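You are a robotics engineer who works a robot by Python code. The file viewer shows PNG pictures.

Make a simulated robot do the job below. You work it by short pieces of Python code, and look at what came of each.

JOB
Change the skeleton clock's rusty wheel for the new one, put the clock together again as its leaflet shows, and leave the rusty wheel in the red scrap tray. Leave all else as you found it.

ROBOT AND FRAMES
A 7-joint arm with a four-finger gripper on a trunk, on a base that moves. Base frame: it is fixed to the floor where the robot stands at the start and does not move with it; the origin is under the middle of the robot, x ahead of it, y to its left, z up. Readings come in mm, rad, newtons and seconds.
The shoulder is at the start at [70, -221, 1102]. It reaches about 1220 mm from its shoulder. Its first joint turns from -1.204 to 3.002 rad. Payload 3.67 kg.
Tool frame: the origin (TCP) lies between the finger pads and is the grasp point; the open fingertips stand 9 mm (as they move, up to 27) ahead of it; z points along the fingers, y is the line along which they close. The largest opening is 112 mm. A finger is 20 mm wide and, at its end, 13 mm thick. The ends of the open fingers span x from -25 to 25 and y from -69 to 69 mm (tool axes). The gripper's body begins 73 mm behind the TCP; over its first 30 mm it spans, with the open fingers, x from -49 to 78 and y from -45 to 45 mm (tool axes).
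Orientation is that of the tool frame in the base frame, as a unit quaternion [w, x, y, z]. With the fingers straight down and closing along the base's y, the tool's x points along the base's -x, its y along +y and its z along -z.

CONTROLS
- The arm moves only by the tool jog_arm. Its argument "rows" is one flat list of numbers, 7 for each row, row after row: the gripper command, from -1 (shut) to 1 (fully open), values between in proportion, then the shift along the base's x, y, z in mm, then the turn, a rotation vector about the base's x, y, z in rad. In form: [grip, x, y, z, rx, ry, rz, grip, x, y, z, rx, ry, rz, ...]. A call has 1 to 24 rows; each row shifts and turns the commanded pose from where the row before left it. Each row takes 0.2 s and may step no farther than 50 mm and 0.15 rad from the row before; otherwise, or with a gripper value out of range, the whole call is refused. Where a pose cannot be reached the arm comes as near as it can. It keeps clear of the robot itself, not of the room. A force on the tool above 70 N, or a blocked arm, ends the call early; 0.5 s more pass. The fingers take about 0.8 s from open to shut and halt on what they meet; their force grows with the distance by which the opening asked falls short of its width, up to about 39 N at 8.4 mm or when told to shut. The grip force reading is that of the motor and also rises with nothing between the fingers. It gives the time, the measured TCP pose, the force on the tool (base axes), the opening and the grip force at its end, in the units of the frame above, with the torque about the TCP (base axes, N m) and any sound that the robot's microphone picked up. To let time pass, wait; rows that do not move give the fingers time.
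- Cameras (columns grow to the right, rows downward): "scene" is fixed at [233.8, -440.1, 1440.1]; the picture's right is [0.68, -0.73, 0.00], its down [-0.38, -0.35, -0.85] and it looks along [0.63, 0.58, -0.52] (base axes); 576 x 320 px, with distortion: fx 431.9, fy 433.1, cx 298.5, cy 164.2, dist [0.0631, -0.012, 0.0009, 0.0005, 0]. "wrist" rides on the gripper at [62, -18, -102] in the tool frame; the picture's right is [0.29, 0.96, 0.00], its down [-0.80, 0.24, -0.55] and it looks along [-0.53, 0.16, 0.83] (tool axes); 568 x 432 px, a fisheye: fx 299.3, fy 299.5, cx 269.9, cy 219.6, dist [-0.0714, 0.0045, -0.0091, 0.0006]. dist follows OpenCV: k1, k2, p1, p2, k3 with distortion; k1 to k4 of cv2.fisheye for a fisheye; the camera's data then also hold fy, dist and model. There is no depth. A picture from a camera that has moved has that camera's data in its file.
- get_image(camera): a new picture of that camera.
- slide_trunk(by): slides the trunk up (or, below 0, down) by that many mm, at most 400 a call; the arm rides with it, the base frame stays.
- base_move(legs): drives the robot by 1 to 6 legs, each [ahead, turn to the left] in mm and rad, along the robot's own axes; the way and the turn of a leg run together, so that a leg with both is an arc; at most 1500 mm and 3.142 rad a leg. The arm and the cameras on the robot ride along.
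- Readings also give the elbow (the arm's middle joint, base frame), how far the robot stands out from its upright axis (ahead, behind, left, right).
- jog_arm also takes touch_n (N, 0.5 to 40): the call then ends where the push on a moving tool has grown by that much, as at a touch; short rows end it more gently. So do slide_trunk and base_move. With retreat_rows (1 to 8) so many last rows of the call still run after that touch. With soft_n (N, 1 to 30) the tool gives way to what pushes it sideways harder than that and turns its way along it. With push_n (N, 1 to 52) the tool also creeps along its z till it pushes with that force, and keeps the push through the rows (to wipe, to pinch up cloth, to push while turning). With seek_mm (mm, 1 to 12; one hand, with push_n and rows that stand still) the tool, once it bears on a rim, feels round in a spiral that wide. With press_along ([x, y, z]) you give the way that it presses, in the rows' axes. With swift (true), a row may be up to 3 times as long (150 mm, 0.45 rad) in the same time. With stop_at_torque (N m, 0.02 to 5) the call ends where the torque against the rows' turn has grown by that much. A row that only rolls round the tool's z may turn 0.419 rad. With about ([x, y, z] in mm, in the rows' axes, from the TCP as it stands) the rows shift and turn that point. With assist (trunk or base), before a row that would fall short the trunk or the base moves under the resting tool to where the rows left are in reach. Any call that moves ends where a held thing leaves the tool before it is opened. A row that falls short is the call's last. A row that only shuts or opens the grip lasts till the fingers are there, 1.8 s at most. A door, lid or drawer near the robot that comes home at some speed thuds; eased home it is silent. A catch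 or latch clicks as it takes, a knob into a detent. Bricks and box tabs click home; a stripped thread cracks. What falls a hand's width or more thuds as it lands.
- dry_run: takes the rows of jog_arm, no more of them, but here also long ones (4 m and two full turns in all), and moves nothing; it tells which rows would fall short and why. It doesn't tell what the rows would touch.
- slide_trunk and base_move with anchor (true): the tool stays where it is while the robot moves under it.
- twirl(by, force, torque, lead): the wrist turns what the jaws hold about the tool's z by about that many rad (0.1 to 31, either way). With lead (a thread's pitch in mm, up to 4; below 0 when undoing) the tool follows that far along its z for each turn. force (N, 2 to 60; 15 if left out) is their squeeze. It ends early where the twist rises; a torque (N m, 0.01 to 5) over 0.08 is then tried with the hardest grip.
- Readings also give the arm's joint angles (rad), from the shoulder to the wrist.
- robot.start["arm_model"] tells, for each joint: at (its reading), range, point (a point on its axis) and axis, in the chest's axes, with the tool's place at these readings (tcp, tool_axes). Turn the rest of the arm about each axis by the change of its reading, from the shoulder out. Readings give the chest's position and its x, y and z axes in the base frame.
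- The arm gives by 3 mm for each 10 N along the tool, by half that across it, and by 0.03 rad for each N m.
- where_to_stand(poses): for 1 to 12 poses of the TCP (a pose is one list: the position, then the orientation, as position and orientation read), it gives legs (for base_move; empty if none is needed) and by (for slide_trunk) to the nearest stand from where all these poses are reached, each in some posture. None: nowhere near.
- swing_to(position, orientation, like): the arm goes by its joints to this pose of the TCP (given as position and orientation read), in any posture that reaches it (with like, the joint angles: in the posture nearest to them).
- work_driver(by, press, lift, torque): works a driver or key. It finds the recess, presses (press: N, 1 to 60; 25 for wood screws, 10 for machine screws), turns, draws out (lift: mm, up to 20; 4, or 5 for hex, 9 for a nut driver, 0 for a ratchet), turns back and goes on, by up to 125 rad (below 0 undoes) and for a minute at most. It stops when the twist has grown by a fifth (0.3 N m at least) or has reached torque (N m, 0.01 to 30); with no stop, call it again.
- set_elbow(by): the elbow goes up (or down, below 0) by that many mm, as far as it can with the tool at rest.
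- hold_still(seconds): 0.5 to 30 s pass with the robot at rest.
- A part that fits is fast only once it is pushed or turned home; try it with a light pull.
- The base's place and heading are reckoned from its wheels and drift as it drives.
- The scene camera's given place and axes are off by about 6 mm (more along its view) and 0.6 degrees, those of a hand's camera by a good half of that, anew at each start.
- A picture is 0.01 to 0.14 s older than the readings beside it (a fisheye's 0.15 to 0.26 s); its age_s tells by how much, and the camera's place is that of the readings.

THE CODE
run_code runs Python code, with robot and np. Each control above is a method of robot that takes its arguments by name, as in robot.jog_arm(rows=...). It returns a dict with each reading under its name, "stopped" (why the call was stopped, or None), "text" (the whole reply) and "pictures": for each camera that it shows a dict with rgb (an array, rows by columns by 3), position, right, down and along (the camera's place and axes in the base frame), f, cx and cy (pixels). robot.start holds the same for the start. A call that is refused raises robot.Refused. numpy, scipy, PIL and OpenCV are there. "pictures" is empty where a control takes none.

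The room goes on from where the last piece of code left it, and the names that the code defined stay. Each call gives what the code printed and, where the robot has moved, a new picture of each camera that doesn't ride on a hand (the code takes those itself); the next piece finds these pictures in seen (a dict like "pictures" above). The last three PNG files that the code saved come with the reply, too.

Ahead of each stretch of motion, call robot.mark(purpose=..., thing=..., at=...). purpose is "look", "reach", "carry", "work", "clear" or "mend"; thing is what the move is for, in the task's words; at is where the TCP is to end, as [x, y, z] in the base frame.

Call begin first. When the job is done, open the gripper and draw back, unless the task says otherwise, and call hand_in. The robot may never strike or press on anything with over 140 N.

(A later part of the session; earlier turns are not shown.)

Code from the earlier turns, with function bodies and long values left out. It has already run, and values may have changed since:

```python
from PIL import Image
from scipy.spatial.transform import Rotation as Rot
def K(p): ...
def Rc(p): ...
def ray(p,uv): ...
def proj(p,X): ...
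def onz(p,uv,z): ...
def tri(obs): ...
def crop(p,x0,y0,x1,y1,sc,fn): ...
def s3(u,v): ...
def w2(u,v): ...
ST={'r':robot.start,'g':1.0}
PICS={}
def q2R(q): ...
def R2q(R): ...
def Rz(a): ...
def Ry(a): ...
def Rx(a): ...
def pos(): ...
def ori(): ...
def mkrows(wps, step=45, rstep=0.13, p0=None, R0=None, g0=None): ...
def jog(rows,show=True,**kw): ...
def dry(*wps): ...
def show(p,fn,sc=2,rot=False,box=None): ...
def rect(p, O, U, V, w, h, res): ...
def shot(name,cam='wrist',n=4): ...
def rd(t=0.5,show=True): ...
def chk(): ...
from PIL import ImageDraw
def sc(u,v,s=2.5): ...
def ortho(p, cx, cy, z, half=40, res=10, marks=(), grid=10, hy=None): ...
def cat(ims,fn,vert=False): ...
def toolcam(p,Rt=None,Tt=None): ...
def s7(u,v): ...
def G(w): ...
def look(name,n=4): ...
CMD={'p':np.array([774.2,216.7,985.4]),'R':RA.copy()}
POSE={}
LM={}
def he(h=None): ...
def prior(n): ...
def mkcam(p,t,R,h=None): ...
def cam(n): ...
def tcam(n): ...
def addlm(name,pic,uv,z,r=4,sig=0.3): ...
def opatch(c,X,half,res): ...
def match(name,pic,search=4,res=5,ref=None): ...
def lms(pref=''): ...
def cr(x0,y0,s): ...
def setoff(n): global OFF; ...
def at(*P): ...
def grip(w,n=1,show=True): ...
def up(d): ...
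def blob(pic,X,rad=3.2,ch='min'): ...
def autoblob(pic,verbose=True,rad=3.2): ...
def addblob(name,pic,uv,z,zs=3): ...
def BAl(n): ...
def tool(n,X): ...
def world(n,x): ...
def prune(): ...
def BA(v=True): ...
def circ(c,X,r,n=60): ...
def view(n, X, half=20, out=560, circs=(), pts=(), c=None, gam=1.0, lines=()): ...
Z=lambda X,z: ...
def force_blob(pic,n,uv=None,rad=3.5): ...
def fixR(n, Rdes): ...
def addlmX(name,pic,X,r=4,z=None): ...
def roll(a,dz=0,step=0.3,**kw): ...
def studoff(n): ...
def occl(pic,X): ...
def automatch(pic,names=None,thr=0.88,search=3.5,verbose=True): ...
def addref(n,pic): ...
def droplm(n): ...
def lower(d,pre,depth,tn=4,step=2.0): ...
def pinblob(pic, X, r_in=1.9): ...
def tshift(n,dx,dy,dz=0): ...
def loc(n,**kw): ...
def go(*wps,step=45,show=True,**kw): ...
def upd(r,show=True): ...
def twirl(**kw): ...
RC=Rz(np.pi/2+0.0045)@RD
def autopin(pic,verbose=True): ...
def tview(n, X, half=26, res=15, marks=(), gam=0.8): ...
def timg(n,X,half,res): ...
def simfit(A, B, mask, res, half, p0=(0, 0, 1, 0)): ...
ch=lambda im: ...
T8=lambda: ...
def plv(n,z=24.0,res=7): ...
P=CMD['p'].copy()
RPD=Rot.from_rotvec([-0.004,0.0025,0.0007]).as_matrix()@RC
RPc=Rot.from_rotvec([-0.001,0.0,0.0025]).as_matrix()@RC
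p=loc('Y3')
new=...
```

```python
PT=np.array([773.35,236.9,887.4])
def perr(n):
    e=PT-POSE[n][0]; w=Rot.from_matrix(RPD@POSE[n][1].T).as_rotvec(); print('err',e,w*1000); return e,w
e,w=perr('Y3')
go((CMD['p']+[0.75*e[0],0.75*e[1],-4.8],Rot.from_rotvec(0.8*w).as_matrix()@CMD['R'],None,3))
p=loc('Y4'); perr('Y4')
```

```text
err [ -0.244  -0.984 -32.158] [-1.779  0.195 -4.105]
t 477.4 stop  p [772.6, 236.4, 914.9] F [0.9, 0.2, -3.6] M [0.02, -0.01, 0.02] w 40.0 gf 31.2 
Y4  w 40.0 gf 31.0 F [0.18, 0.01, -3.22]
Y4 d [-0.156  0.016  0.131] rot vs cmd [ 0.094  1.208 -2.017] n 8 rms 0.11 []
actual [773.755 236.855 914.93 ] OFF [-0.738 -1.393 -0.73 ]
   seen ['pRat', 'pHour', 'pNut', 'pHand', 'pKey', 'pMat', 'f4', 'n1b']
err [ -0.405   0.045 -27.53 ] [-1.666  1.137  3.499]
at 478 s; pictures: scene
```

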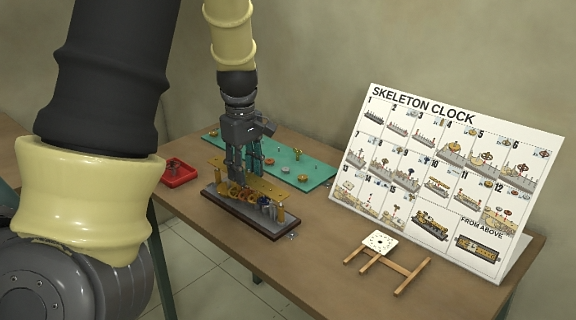

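```python
P=CMD['p'].copy(); Rn=Rot.from_rotvec([-0.0005,0.0003,0.0012]).as_matrix()@CMD['R']
r=go((P+[-0.3,0,-1.5],Rn,None,2),(P+[-0.3,0,-20],None,None,2),touch_n=5)
p=loc('Y5'); perr('Y5'); cat([plv('P4'),plv('Y5')],'a.png',vert=True)
```

```text
t 480.5 stop  p [773.7, 236.7, 894.0] F [0.3, -1.2, -4.4] M [0.04, -0.02, 0.14] w 40.0 gf 31.2 
Y5  w 40.0 gf 31.2 F [0.78, -1.39, -3.67]
Y5 d [-0.442  0.343  0.183] rot vs cmd [-0.623  0.883  0.036] n 6 rms 0.04 []
actual [773.266 237.398 894.27 ] OFF [-0.549 -1.936 -0.07 ]
   seen ['pRat', 'pHour', 'pNut', 'pMat', 'pHand', 'n1b']
err [ 0.084 -0.498 -6.87 ] [-0.454  1.159  0.245]
at 481 s; pictures: scene, a.png
```

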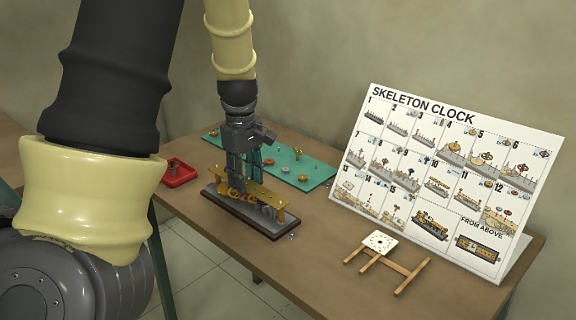

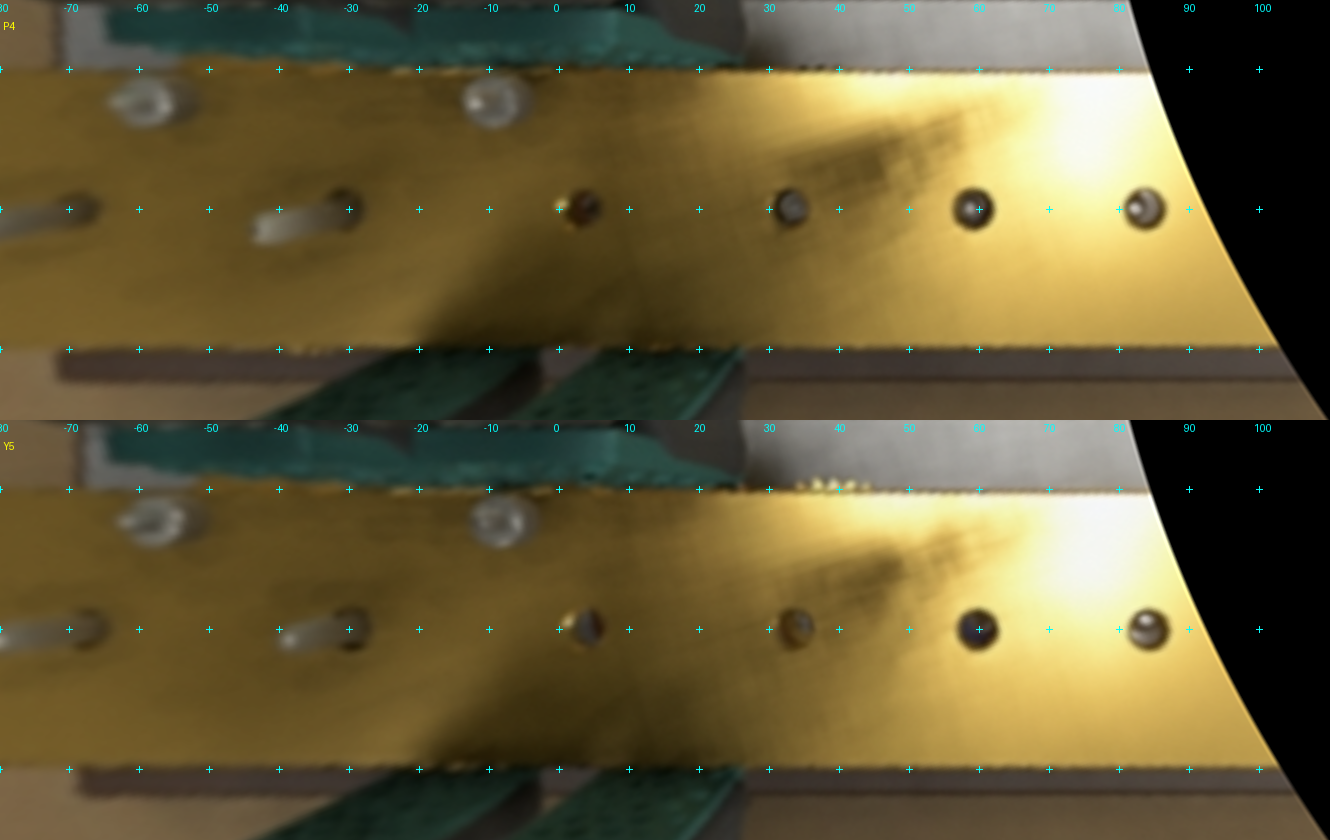

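```python
P=CMD['p'].copy()
r=go((P+[0,-0.35,-1.5],None,None,2),(P+[0,-0.35,-9.5],None,None,1.4),touch_n=7)
for k in ['pin6','pin7','pin8','pin9']: LM[k]['on']=True
OPEN=False
p=loc('Y6'); perr('Y6'); print(ST['r']['moment']); cat([plv('P3'),plv('Y6')],'a.png',vert=True)
```

```text
t 483.1 stop stopped in row 7: the force on the tool changed by as much as was aske p [772.8, 236.0, 888.1] F [-0.8, -0.3, -1.0] M [0.19, 0.03, 0.03] w 40.0 gf 31.1 
Y6  w 40.0 gf 31.7 F [-0.32, 0.46, -1.71]
Y6 d [ 0.291  0.335 -0.497] rot vs cmd [ 0.812 -0.935 -0.584] n 9 rms 0.22 []
actual [773.522 236.535 888.061] OFF [-0.722 -0.535  0.039]
   seen ['pRat', 'pHour', 'pNut', 'pMat', 'pin6', 'pin8', 'pin9', 'pin7', 'n1b']
err [-0.172  0.365 -0.661] [-1.975  0.616  2.956]
[0.19, 0.05, 0.1]
at 484 s; pictures: scene, a.png
```

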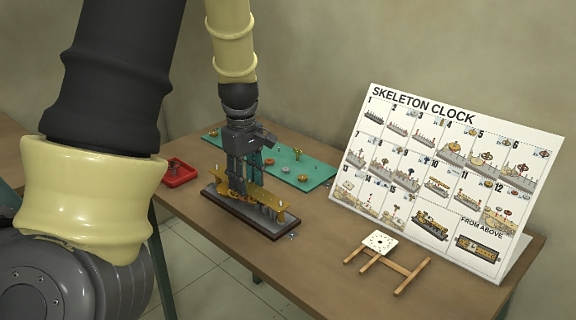

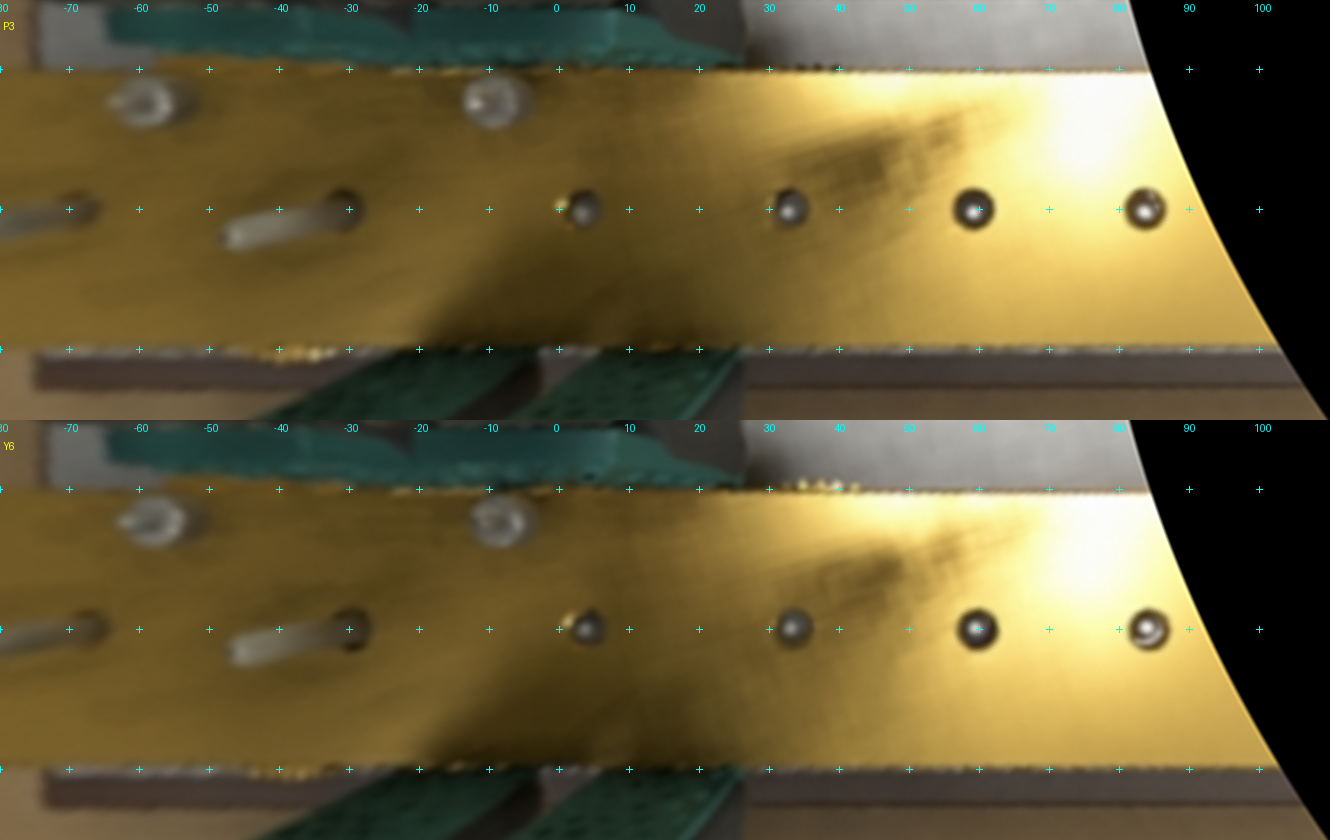

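```python
robot.mark(purpose='work',thing='top plate',at=[773.4,236.6,887.2])
Rn=Rot.from_rotvec([-0.003,0,0]).as_matrix()@CMD['R']
r=go((up(-2.2),Rn,None,1.1),touch_n=10)
p=loc('Y7'); perr('Y7'); print(ST['r']['moment'])
robot.mark(purpose='clear',thing='top plate',at=[773.4,236.6,925])
grip(50)
p=loc('Y8'); cat([ortho(cam(n),773.5,225,863.3,half=25,hy=95,res=7,grid=10) for n in ['P2','Y8']],'a.png',vert=True)
```

```text
t 484.3 stop  p [771.8, 237.1, 886.9] F [1.9, 1.5, 2.1] M [0.19, -0.02, 0.22] w 40.0 gf 31.1 
Y7  w 40.0 gf 30.7 F [1.28, 1.09, 3.09]
Y7 d [0.611 0.144 0.176] rot vs cmd [ 3.738 -2.994  2.44 ] n 9 rms 0.13 []
actual [773.124 236.921 887.884] OFF [-0.324 -0.921 -1.984]
   seen ['pRat', 'pHour', 'pNut', 'pMat', 'pin6', 'pin8', 'pin9', 'pin7', 'n1b']
err [ 0.226 -0.021 -0.484] [-1.903  2.677 -0.064]
[-0.04, 0.01, 0.1]
t 486.2 stop  p [773.9, 237.8, 888.2] F [-1.0, -0.2, -0.4] M [0.0, -0.01, 0.01] w 50.1 gf 0.0 
Y8  w 50.1 gf 0.0 F [-0.17, -0.05, 0.23]
Y8 d [-0.186 -1.039 -0.332] rot vs cmd [ 3.898 -0.378 -0.128] n 9 rms 0.10 []
actual [773.842 236.655 887.836] OFF [-1.042 -0.655 -1.936]
   seen ['pRat', 'pHour', 'pNut', 'pMat', 'pin6', 'pin8', 'pin9', 'pin7', 'n1b']
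at 487 s; pictures: scene, a.png
```

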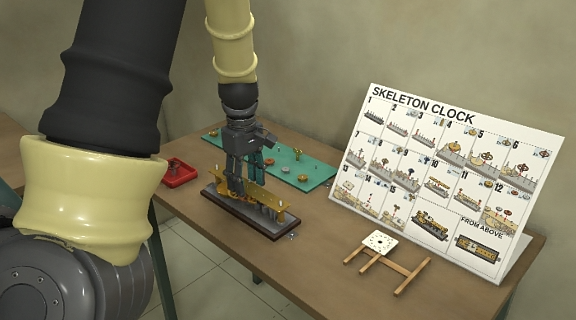

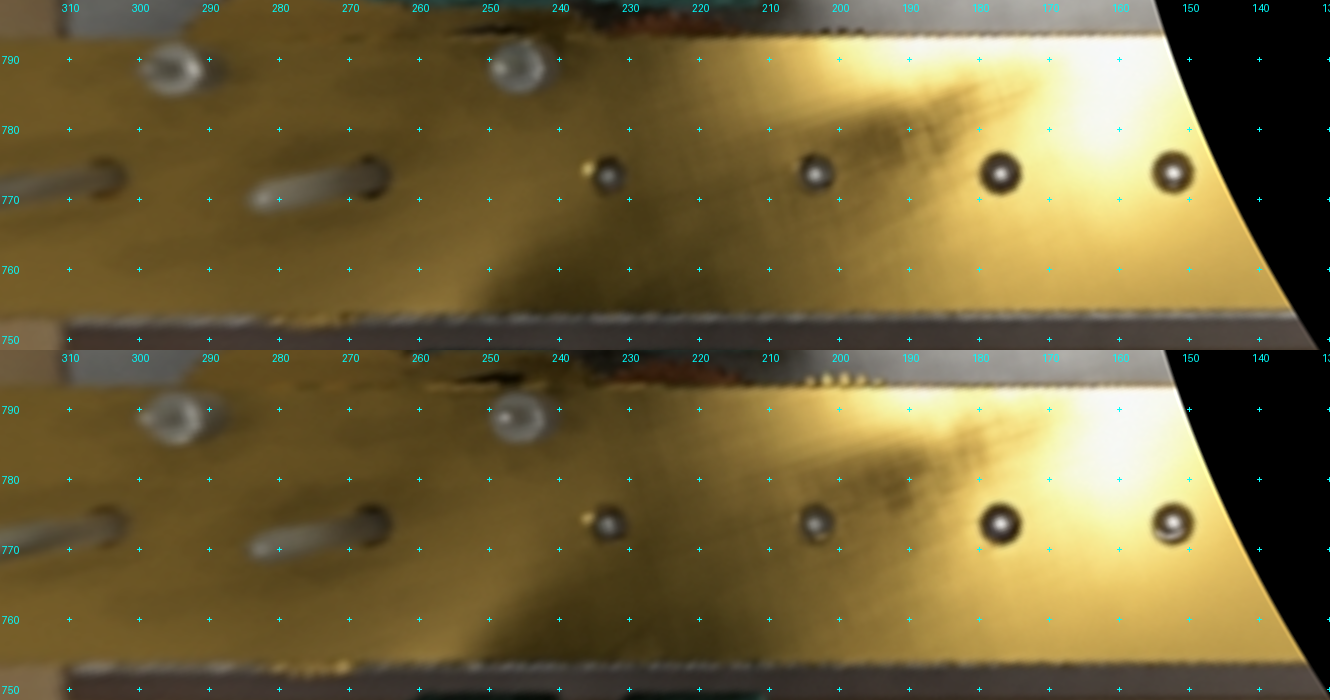

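```python
for n in ['N%d'%i for i in range(1,13)]+['Q%d'%i for i in range(1,12)]:
    print(n,np.round(POSE[n][0],2) if n in POSE else None,PICS[n]['w'],np.round(Rot.from_matrix((POSE[n][1] if n in POSE else PICS[n]['R'])@RC.T).as_rotvec()*1000,1))
P=CMD['p'].copy()
go((P+[0,0,12],None,None,12),(P+[0,0,34],None,None,22))
robot.mark(purpose='reach',thing='right knurled nut',at=[943.6,212.7,839.6])
go((at(800,233,925),RC,G(35),30),(at(915,216,900),None,None,42),(at(943.6,212.7,872),None,None,22),(at(943.6,212.7,853),None,None,12))
p=loc('Z1'); show(p,'a.png',sc=2)
c=tool('Z1',[943.2,212.6,818.6]); print(c)
cat([tview('Z1',c,half=18,res=15,marks=[(c[0],c[1],12)])],'b.png')
```

```text
N1 [776.46 120.17 914.04] 39.4 [    1.8     3.2 -1576.9]
N2 [775.77 121.38 894.96] 35.4 [    1.5     4.5 -1577.8]
N3 [773.83 121.97 895.23] 23.8 [    0.1     5.8 -1576.9]
N4 [774.1  122.11 897.36] 23.2 [    0.4     3.1 -1577.6]
N5 [773.98 122.28 897.32] 23.2 [  -0.3   -0.2 -982.3]
N6 [774.16 121.91 897.78] 23.2 [  -8.7   -5.6 2220.2]
N7 [774.29 121.89 901.19] 35.2 [  -3.7  -12.4 2575.4]
N8 [773.87 121.48 907.05] 23.0 [  -1.3   -9.5 2583.9]
N9 [943.91 213.37 867.23] 23.0 [ 1.1 -0.9 -6.8]
N10 [942.69 212.63 855.01] 23.0 [ 2.1 -0.7 -5.4]
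N11 [943.66 212.9  839.6 ] 23.0 [ 1.1 -0.6 -5.8]
N12 [943.99 212.56 839.3 ] 35.6 [ 0.9 -0.5 -5.6]
Q1 [775.71 348.47 916.75] 36.4 [   -1.5    -6.6 -1572.2]
Q2 [771.26 348.86 898.22] 34.3 [   -0.3    -4.3 -1571.8]
Q3 None 35.1 [ -13.9  -19.  2800.3]
Q4 None 23.3 [  -0.4  -14.6 2805.9]
Q5 [942.81 590.08 880.41] 29.3 [ 1.6  3.6 -2.1]
Q6 [772.1  346.27 919.88] 36.4 [-3.5 -1.8 -1.7]
Q7 [772.46 348.08 903.37] 23.3 [-5.   4.  -2.2]
Q8 [939.77 590.24 867.67] 23.3 [ 0.6 -0.8 -0.7]
Q9 [940.64 590.31 855.3 ] 23.3 [ 1.1 -0.9 -0.7]
Q10 [940.94 590.36 841.13] 23.3 [ 3.1  0.1 -0.4]
Q11 [941.4  589.91 840.71] 36.1 [ 3.4  0.1 -0.3]
t 487.6 stop  p [770.4, 235.3, 918.8] F [0.3, -0.6, 0.6] M [0.0, 0.0, -0.02] w 50.1 gf 0.1 
t 489.5 stop  p [943.0, 212.8, 849.7] F [0.0, 0.7, -0.2] M [-0.03, 0.01, 0.03] w 34.9 gf 0.1 
Z1  w 34.9 gf 0.2 F [-0.04, 0.04, -0.08]
Z1 d [-0.227  0.062  0.494] rot vs cmd [-2.874 -2.673 -0.652] n 5 rms 0.12 []
actual [941.656 212.972 851.627] OFF [ 0.902 -0.927 -0.563]
   seen ['matNR', 'matFR', 'tabM', 'f1', 'n1b']
[ 0.282 -1.454 33.032]
at 490 s; pictures: scene, a.png, b.png
```

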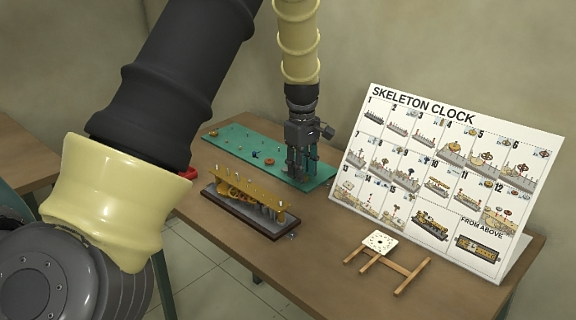

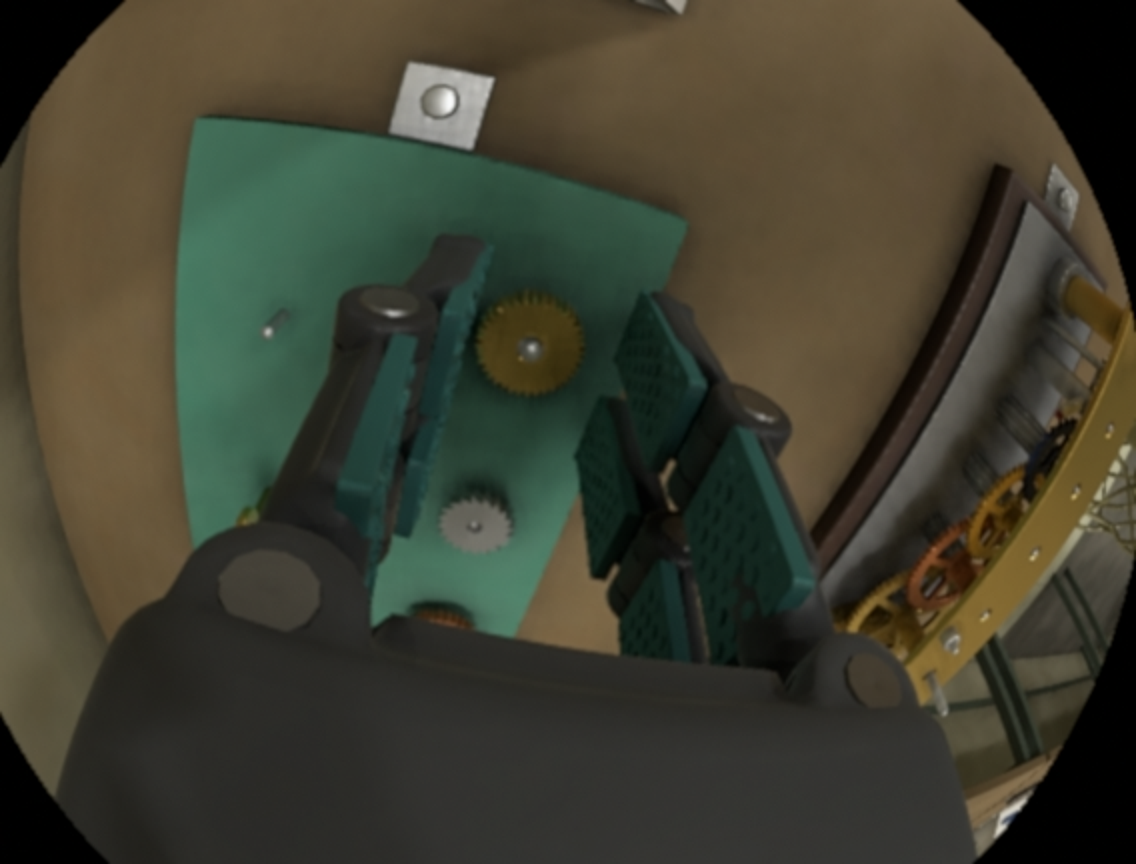

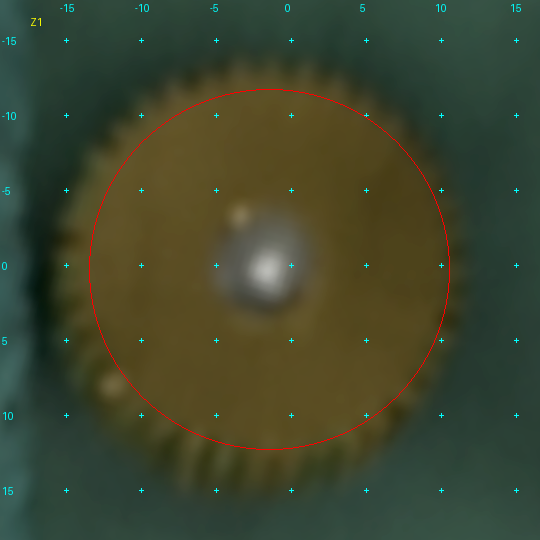

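```python
go((tshift('Z1',0,-1.4,-6),None,None,6),(tshift('Z1',0,-1.4,-11.6),None,None,3),touch_n=5)
grip(17)
p=loc('Z2')
cat([tview(n,[0,0,21],half=18,res=15,marks=[(0,0,13)]) for n in ['N4','N11','Z2']],'b.png')
```

```text
t 491.1 stop  p [944.0, 213.2, 839.9] F [-0.6, -1.1, -1.2] M [0.02, 0.01, -0.01] w 34.9 gf 0.0 
t 491.9 stop  p [944.0, 213.0, 839.8] F [-2.1, 1.4, 0.0] M [0.03, 0.0, -0.02] w 23.7 gf 22.7 
Z2  w 23.7 gf 22.7 F [-1.73, 0.73, -0.26]
Z2 d [-0.284 -0.006 -0.35 ] rot vs cmd [-1.109  1.646 -1.918] n 5 rms 0.14 []
actual [943.937 212.699 839.498] OFF [ 0.021 -0.649 -0.034]
   seen ['matNR', 'matFR', 'tabM', 'f1', 'n1b']
at 492 s; pictures: scene, b.png
```

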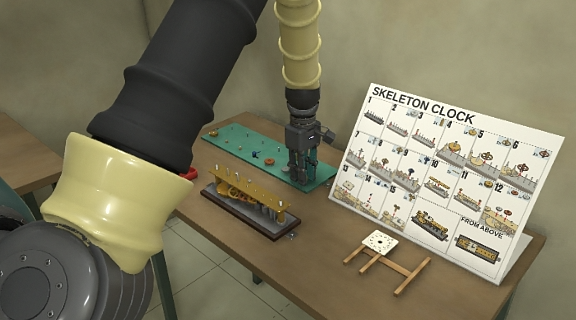

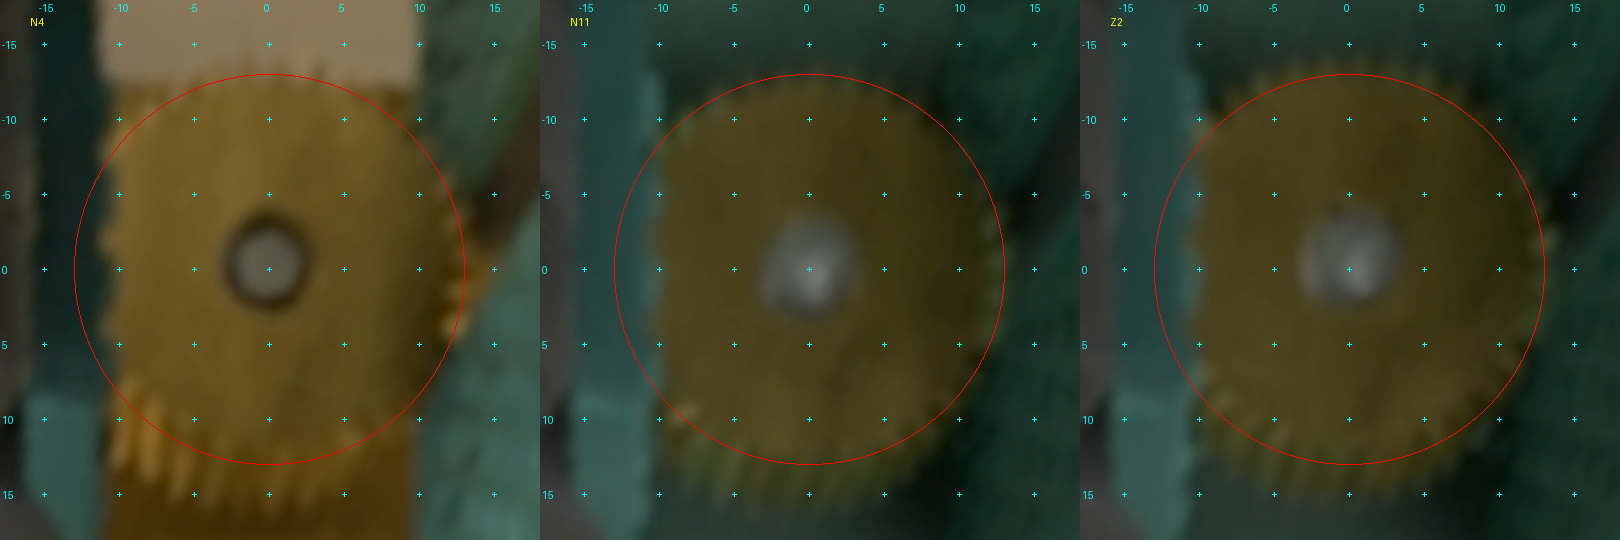

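```python
for k in ['n1b','pNut']: LM[k]['on']=False
LM['studR']['on']=False; LM['nutR']['on']=False
robot.mark(purpose='carry',thing='right knurled nut',at=[774.0,122.0,901.5])
P=CMD['p'].copy()
go((P+[0,0,8],None,None,8),(P+[0,0,30],None,None,22),(at(915,197,905),None,None,40),(at(800,136,932),None,None,44),(at(774,122,926),None,None,16),(at(774,122,920),None,None,6))
p=loc('Z3'); show(p,'a.png',sc=2)
cat([tview(n,[0,0,21],half=18,res=15,marks=[(0,0,13)]) for n in ['N9','Z2','Z3']],'b.png')
print(robot.start['arm_model'])
```

```text
t 495.0 stop  p [774.6, 121.5, 918.1] F [-0.2, 0.1, -0.8] M [0.01, 0.0, 0.01] w 23.7 gf 23.4 
Z3  w 23.7 gf 23.0 F [-0.13, 0.52, -0.19]
Z3 d [-0.154  0.512  0.001] rot vs cmd [-1.971 -0.026 -0.885] n 7 rms 0.13 []
actual [774.003 121.812 919.547] OFF [ 0.018 -0.461  0.42 ]
   seen ['matNR', 'screwM', 'plFR', 'plNR', 'pRat', 'pMat', 'f1']
{'at': [2.75378, 0.07505, 0.01431, 1.88007, -0.09756, -0.87598, 0.04747], 'range': [[-1.15192, 2.96706], [-0.40143, 2.56563], [-2.56563, 2.56563], [0.03491, 2.51327], [-2.86234, 2.86234], [-2.00713, 2.00713], [-3.00197, 3.00197]], 'point': [[69.8, -135.8, 0.1], [69.8, -221.1, 0.2], [128.6, -232.8, 144.2], [299.7, -259.5, 466.4], [441.0, -256.4, 396.1], [691.5, -244.5, 187.1], [691.5, -244.6, 132.1]], 'axis': [[0.0, -1.0, 0.0003], [0.9258, -0.0001, -0.3781], [0.377, -0.0747, 0.9232], [0.0151, 0.9971, 0.0745], [0.7674, 0.0362, -0.6402], [0.0474, -0.9989, 0.0004], [0.0002, -0.0003, -1.0]], 'slides': [False, False, False, False, False, False, False], 'tcp': [691.5, -244.6, -34.4], 'tool_axes': [[-1.0, 0.0, -0.0002], [0.0, 1.0, -0.0003], [0.0002, -0.0003, -1.0]]}
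at 496 s; pictures: scene, a.png, b.png
```

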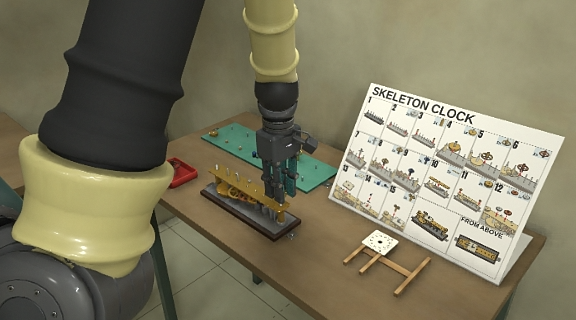

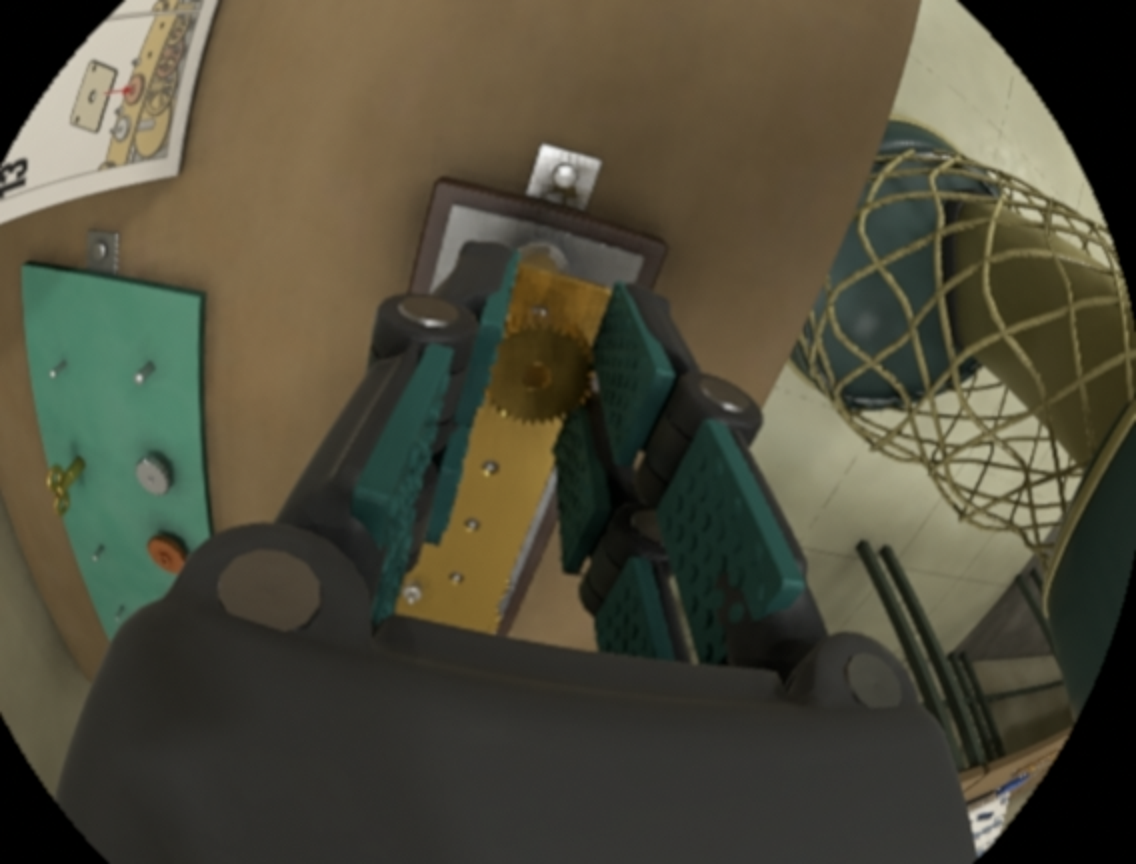

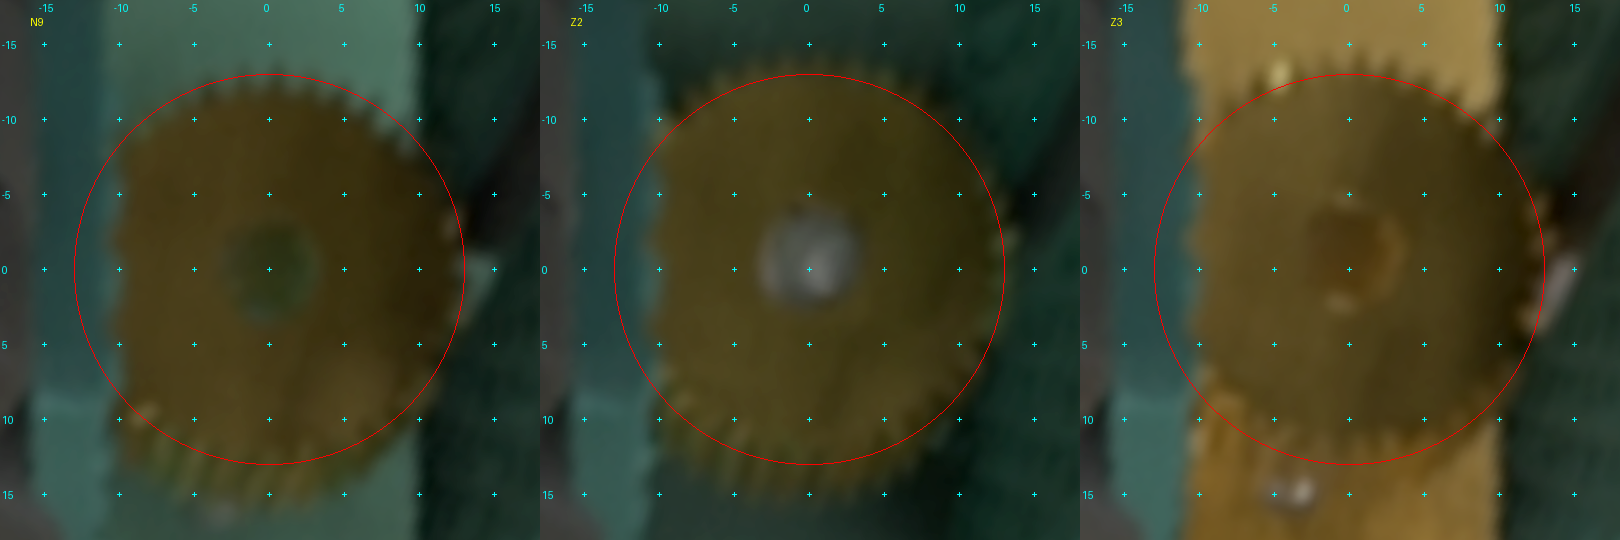

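```python
def nutv(n,top,bot,zt=20.8,h=13.7,r=13.2,gam=0.6):
    im=tview(n,[0,0,zt],half=19,res=15,gam=gam); d=ImageDraw.Draw(im)
    c=tcam(n)['position']; t=np.linspace(0,2*np.pi,73)
    for (x,y),z,col in [(top,zt,(255,0,0)),(bot,zt+h,(255,0,255))]:
        P=np.c_[x+r*np.cos(t),y+r*np.sin(t),z+0*t]; P=c+(P-c)*((zt-c[2])/(z-c[2]))
        for q in P: u,v=(q[1]+19)*15-.5,(q[0]+19)*15-.5; d.ellipse([u-1,v-1,u+1,v+1],fill=col)
    return im
cat([nutv('N9',(0,0),(0,0)),nutv('Z2',(-0.6,0),(-0.6,0)),nutv('Z3',(-1.0,0),(-1.0,0))],'b.png')
```

```text
at 496 s; pictures: b.png
```

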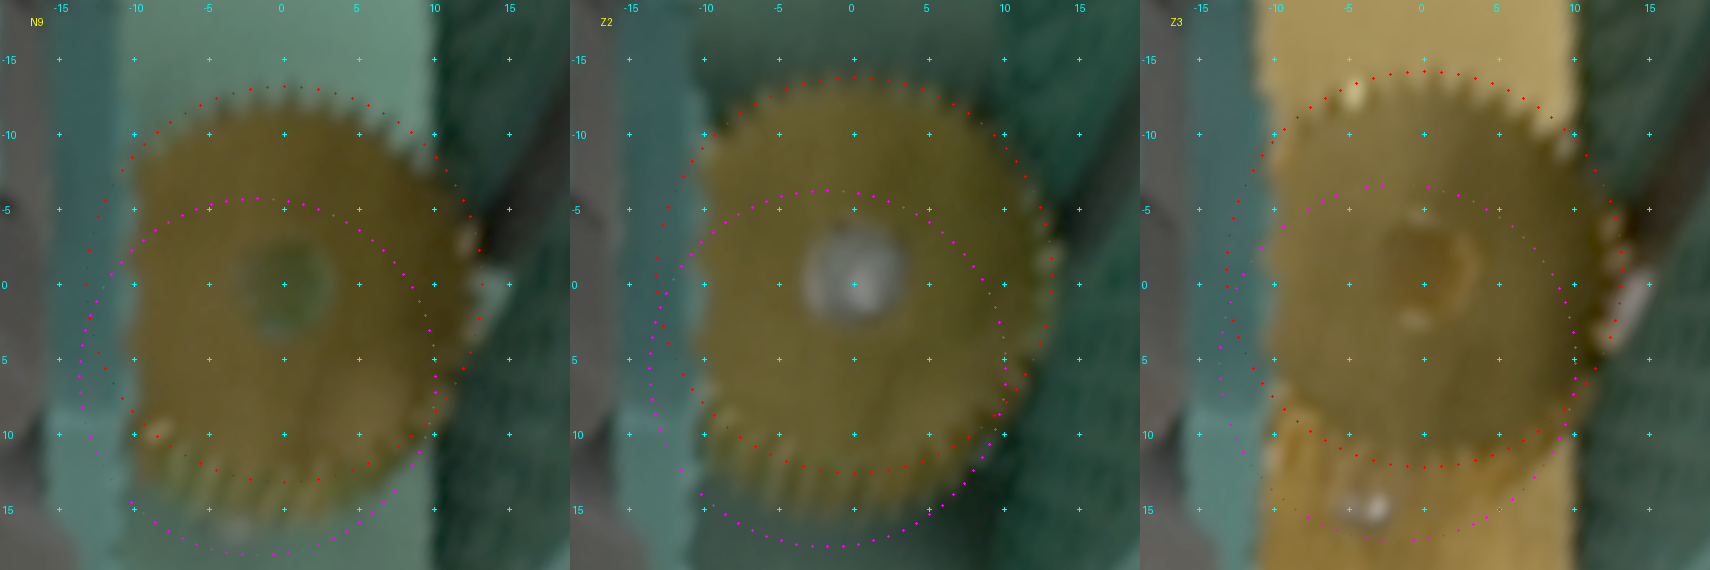

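```python
SR=np.array([774.05,122.0,876.3]); NB=[-0.8,0.05,34.6]
go((CMD['p']+[0,-0.3,-5.5],None,None,3))
p=loc('Z4'); d=SR-world('Z4',NB); print(d)
```

```text
t 496.3 stop  p [773.4, 122.2, 913.4] F [-0.3, -0.4, -0.1] M [0.01, -0.01, 0.0] w 23.7 gf 23.0 
Z4  w 23.7 gf 23.0 F [0.31, 0.38, -0.17]
Z4 d [ 0.367  0.487 -0.119] rot vs cmd [-2.673 -0.533 -1.035] n 7 rms 0.16 []
actual [774.107 122.246 914.174] OFF [-0.086 -1.195  0.292]
   seen ['matNR', 'screwM', 'plFR', 'plNR', 'pRat', 'pMat', 'f1']
[-0.023 -0.953 -3.272]
at 497 s; pictures: scene
```

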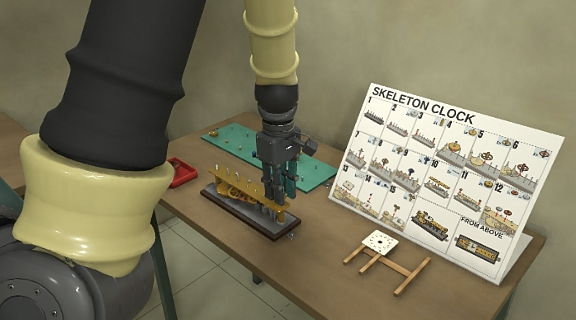

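```python
r=lower([0,-0.6,-3.27],1.5,12,tn=4,step=1.5)
p=loc('Z5'); print(SR-world('Z5',NB)); print(r['text'][:300])
cat([tview(n,[0,0,21],half=18,res=15,marks=[(0,0,13)]) for n in ['N7','N8','Z5']],'b.png')
```

```text
t 499.4 stop stopped in row 10: the force on the tool changed by as much as was ask p [772.5, 121.0, 901.1] F [1.3, -2.0, -2.8] M [0.03, -0.07, -0.01] w 23.7 gf 22.6 
Z5  w 23.7 gf 23.1 F [1.07, -1.98, -1.94]
Z5 d [0.82  0.255 0.063] rot vs cmd [0.191 1.759 0.78 ] n 9 rms 0.13 []
actual [773.938 121.84  901.28 ] OFF [-1.438 -0.84  -0.18 ]
   seen ['matNR', 'screwM', 'plFR', 'plNR', 'pRat', 'pMat', 'f1', 'pin9', 'pin7']
[ 0.127 -0.548  9.622]
time_s: 499.4
position: [772.5, 121.0, 901.1]
orientation: [0.0, 0.708, -0.706, 0.002]
wrist_force: [1.3, -2.0, -2.8]
moment: [0.03, -0.07, -0.01]
grip_width: 23.7
grip_force: 22.6
joint angles: [2.714, 0.257, -0.155, 2.262, -0.4, -0.44, -0.845]
elbow: [588.2, -21.1, 1540.4]
joints allow a turn abou
at 500 s; pictures: scene, b.png
```

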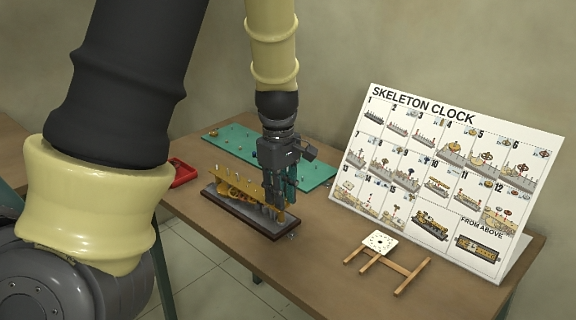

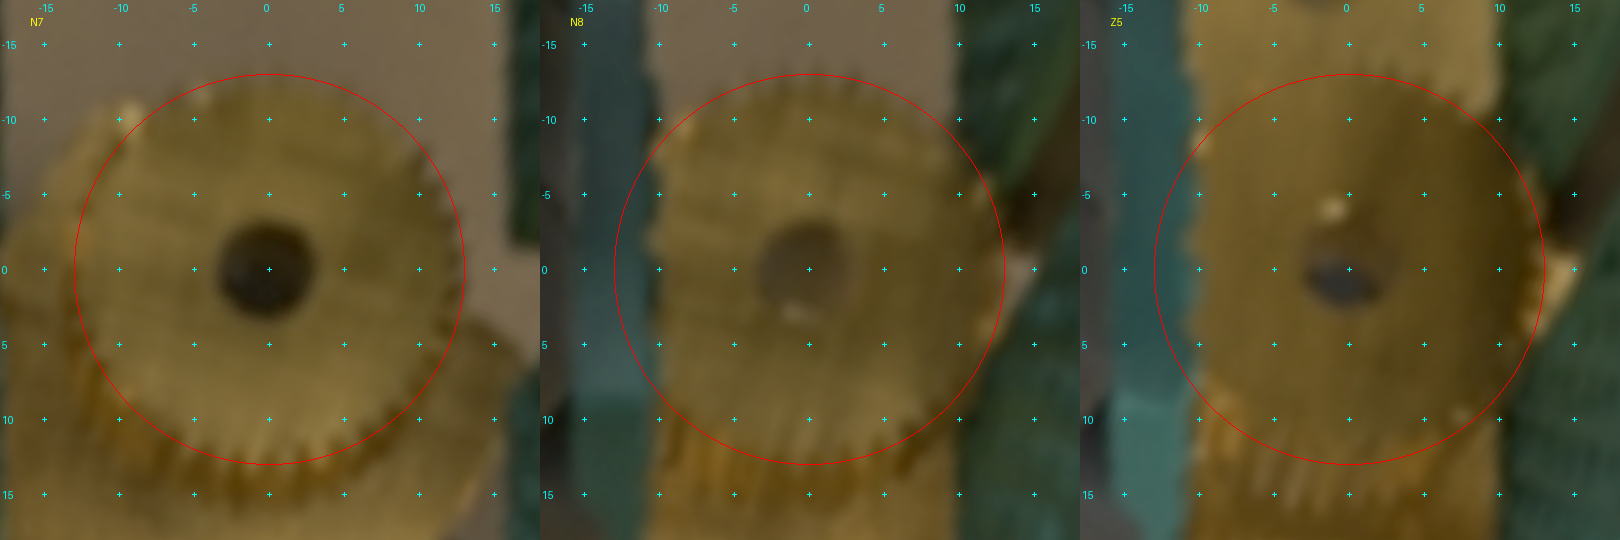

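```python
robot.mark(purpose='work',thing='right knurled nut',at=[774.0,122.0,897.2])
r=twirl(by=28,lead=1.0,force=15,torque=0.2)
print(r['text'])
p=loc('Z6')
cat([tview(n,[0,0,21],half=18,res=15,marks=[(0,0,13)]) for n in ['N4','Z5','Z6']],'b.png')
```

```text
t 562.7 stop  p [773.6, 121.4, 897.6] F [-1.4, 0.6, -0.1] M [0.01, 0.0, 0.0] w 35.4 gf 0.1 
fingers rolled: 21.293
strokes: 8
time_s: 562.7
position: [773.6, 121.4, 897.6]
orientation: [0.001, 0.435, 0.9, 0.006]
wrist_force: [-1.4, 0.6, -0.1]
mean force: [0.23, -0.69, -0.41]
moment: [0.01, 0.0, 0.0]
grip_width: 35.4
grip_force: 0.1
joint angles: [2.621, -0.089, -0.356, 2.269, 0.6, -0.463, 0.7]
elbow: [527.5, 141.9, 1534.2]
trunk travel left (down, up): [-549.0, 291.0]
robot x, y, heading: [125.9, 89.4, 0.616]
stands out: [613.0, 280.0, 300.0, 419.0]
chest position: [126.3, 89.0, 1101.3]
chest axes: [[0.8157, 0.5785, -0.0002], [-0.5785, 0.8157, 0.0004], [0.0003, -0.0002, 1.0]]
fingers rolled: 21.293
strokes: 8
Z6  w 35.4 gf 0.1 F [0.09, -0.26, 0.28]
Z6 d [0.094 0.178 0.164] rot vs cmd [ 0.396 -0.487 -1.489] n 9 rms 0.15 []
actual [773.708 121.634 898.852] OFF [-0.108 -0.234 -1.252]
   seen ['plNR', 'pRat', 'pHour', 'pF1', 'f1', 'pin6', 'pin8', 'pin9', 'pin7']
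at 563 s; pictures: scene, b.png
```

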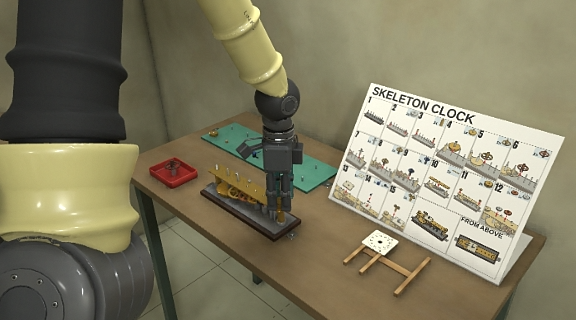

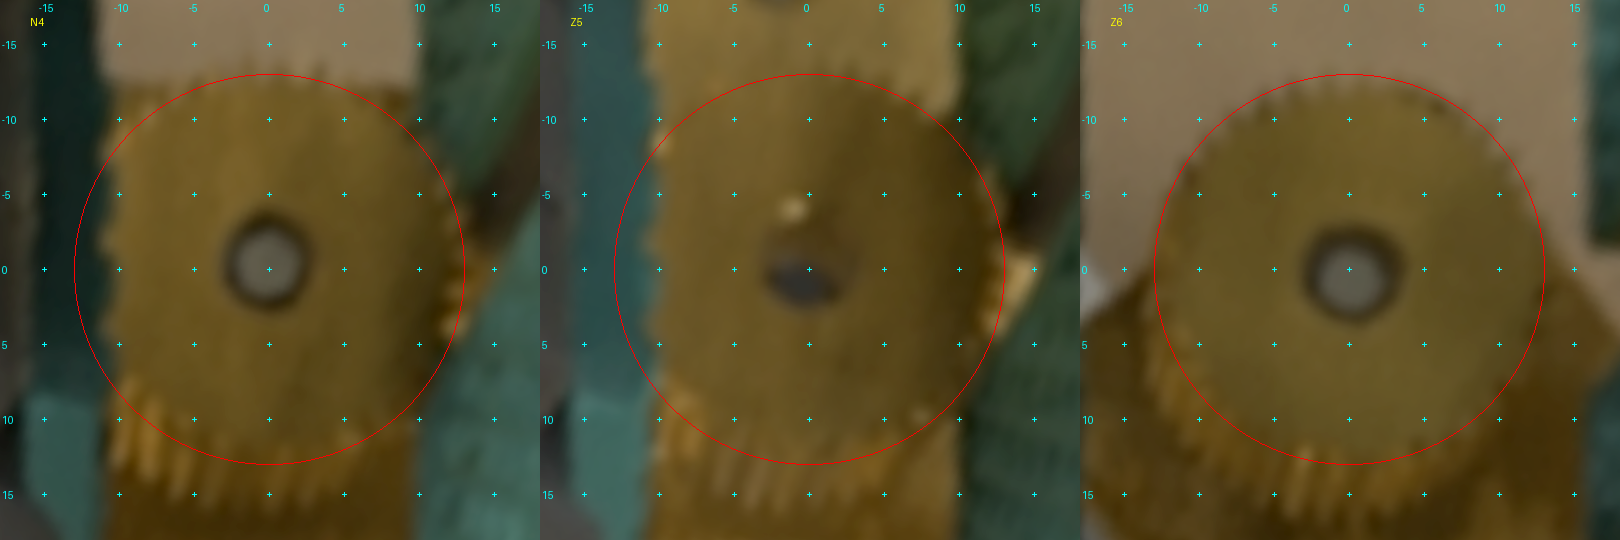

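```python
r=twirl(by=9,lead=1.0,force=15,torque=0.2)
print(r['text'])
p=loc('Z7')
cat([tview(n,[0,0,21],half=18,res=15,marks=[(0,0,13)]) for n in ['N4','Z6','Z7']],'b.png')
```

```text
t 591.8 stop the twist at the wrist rose to the torque asked for p [773.0, 121.8, 897.4] F [-0.5, 0.6, 0.2] M [-0.01, 0.02, 0.0] w 35.4 gf 0.0 
fingers rolled: 3.997
strokes: 4
stopped: the twist at the wrist rose to the torque asked for
time_s: 591.8
position: [773.0, 121.8, 897.4]
orientation: [-0.007, 0.824, -0.567, -0.004]
wrist_force: [-0.5, 0.6, 0.2]
mean force: [-0.29, -0.03, 0.15]
moment: [-0.01, 0.02, 0.0]
grip_width: 35.4
grip_force: 0.0
joint angles: [2.726, 0.387, -0.094, 2.265, -0.674, -0.492, -0.96]
elbow: [612.5, -81.5, 1527.0]
trunk travel left (down, up): [-549.0, 291.0]
robot x, y, heading: [125.9, 89.4, 0.616]
stands out: [611.0, 280.0, 300.0, 503.0]
chest position: [126.4, 88.9, 1101.3]
chest axes: [[0.8157, 0.5784, -0.0002], [-0.5784, 0.8157, 0.0004], [0.0004, -0.0003, 1.0]]
fingers rolled: 3.997
strokes: 4
stopped: the twist at the wrist rose to the torque asked for
Z7  w 35.4 gf 0.0 F [0.39, -0.06, 0.11]
Z7 d [-0.111 -0.422 -0.186] rot vs cmd [-2.68   0.402 -1.388] n 6 rms 0.10 []
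actual [774.005 122.075 898.012] OFF [-1.005 -0.275 -0.612]
   seen ['matNR', 'plFR', 'pRat', 'pHour', 'pMat', 'pin7']
at 592 s; pictures: scene, b.png
```

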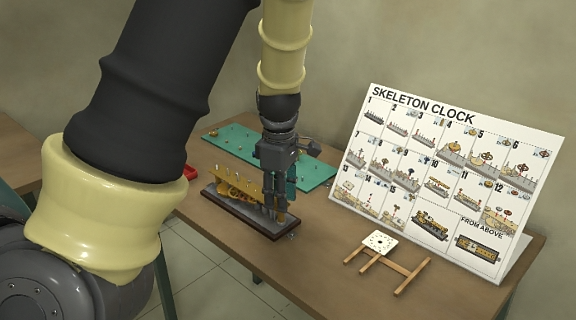

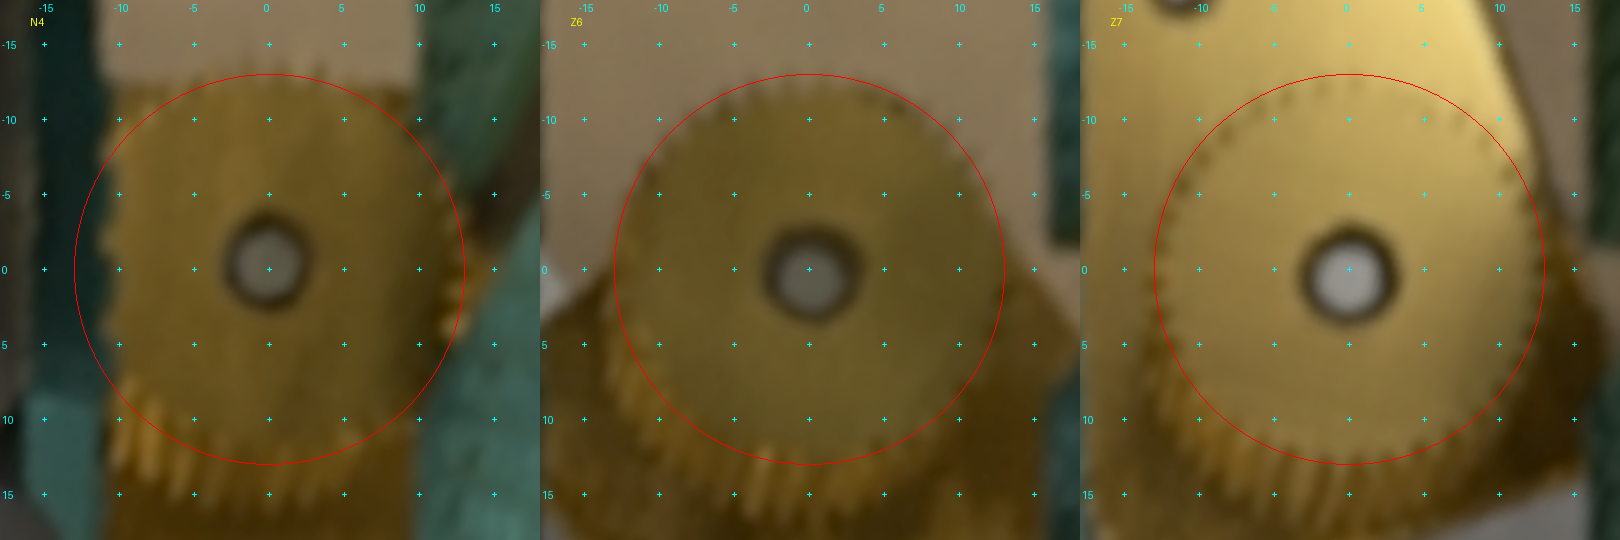

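```python
LM['nutR']['on']=True
robot.mark(purpose='clear',thing='right knurled nut',at=[774,122,920])
P=CMD['p'].copy()
go((P+[0,0,18],None,None,18))
robot.mark(purpose='reach',thing='left knurled nut',at=[941.0,590.2,840.5])
go((np.array([790,150,928.]),None,G(35),30),(np.array([925,545,905.]),RC,None,46),(np.array([940.8,590.2,872.]),None,None,30),(np.array([940.8,590.2,854.]),None,None,12))
p=loc('Z8'); show(p,'a.png',sc=2)
c=tool('Z8',[940.8,590.2,819.3]); print(c)
cat([tview('Z8',c,half=18,res=15,marks=[(c[0],c[1],13)])],'b.png')
```

```text
t 592.9 stop  p [773.7, 121.7, 916.1] F [0.2, 0.2, -0.1] M [0.0, -0.02, 0.0] w 35.4 gf 0.1 
t 596.9 stop  p [943.3, 591.3, 854.2] F [0.8, 0.0, 0.5] M [-0.03, 0.0, 0.01] w 35.4 gf 0.1 
Z8  w 35.4 gf 0.0 F [0.45, 0.06, -0.03]
Z8 d [-0.129 -0.263  0.079] rot vs cmd [ 1.46  -2.693 -1.68 ] n 3 rms 0.02 []
actual [943.633 590.648 853.94 ] OFF [-2.833 -0.448  0.06 ]
   seen ['matFL', 'n6c', 'n6']
[ 0.49   2.928 34.632]
at 597 s; pictures: scene, a.png, b.png
```

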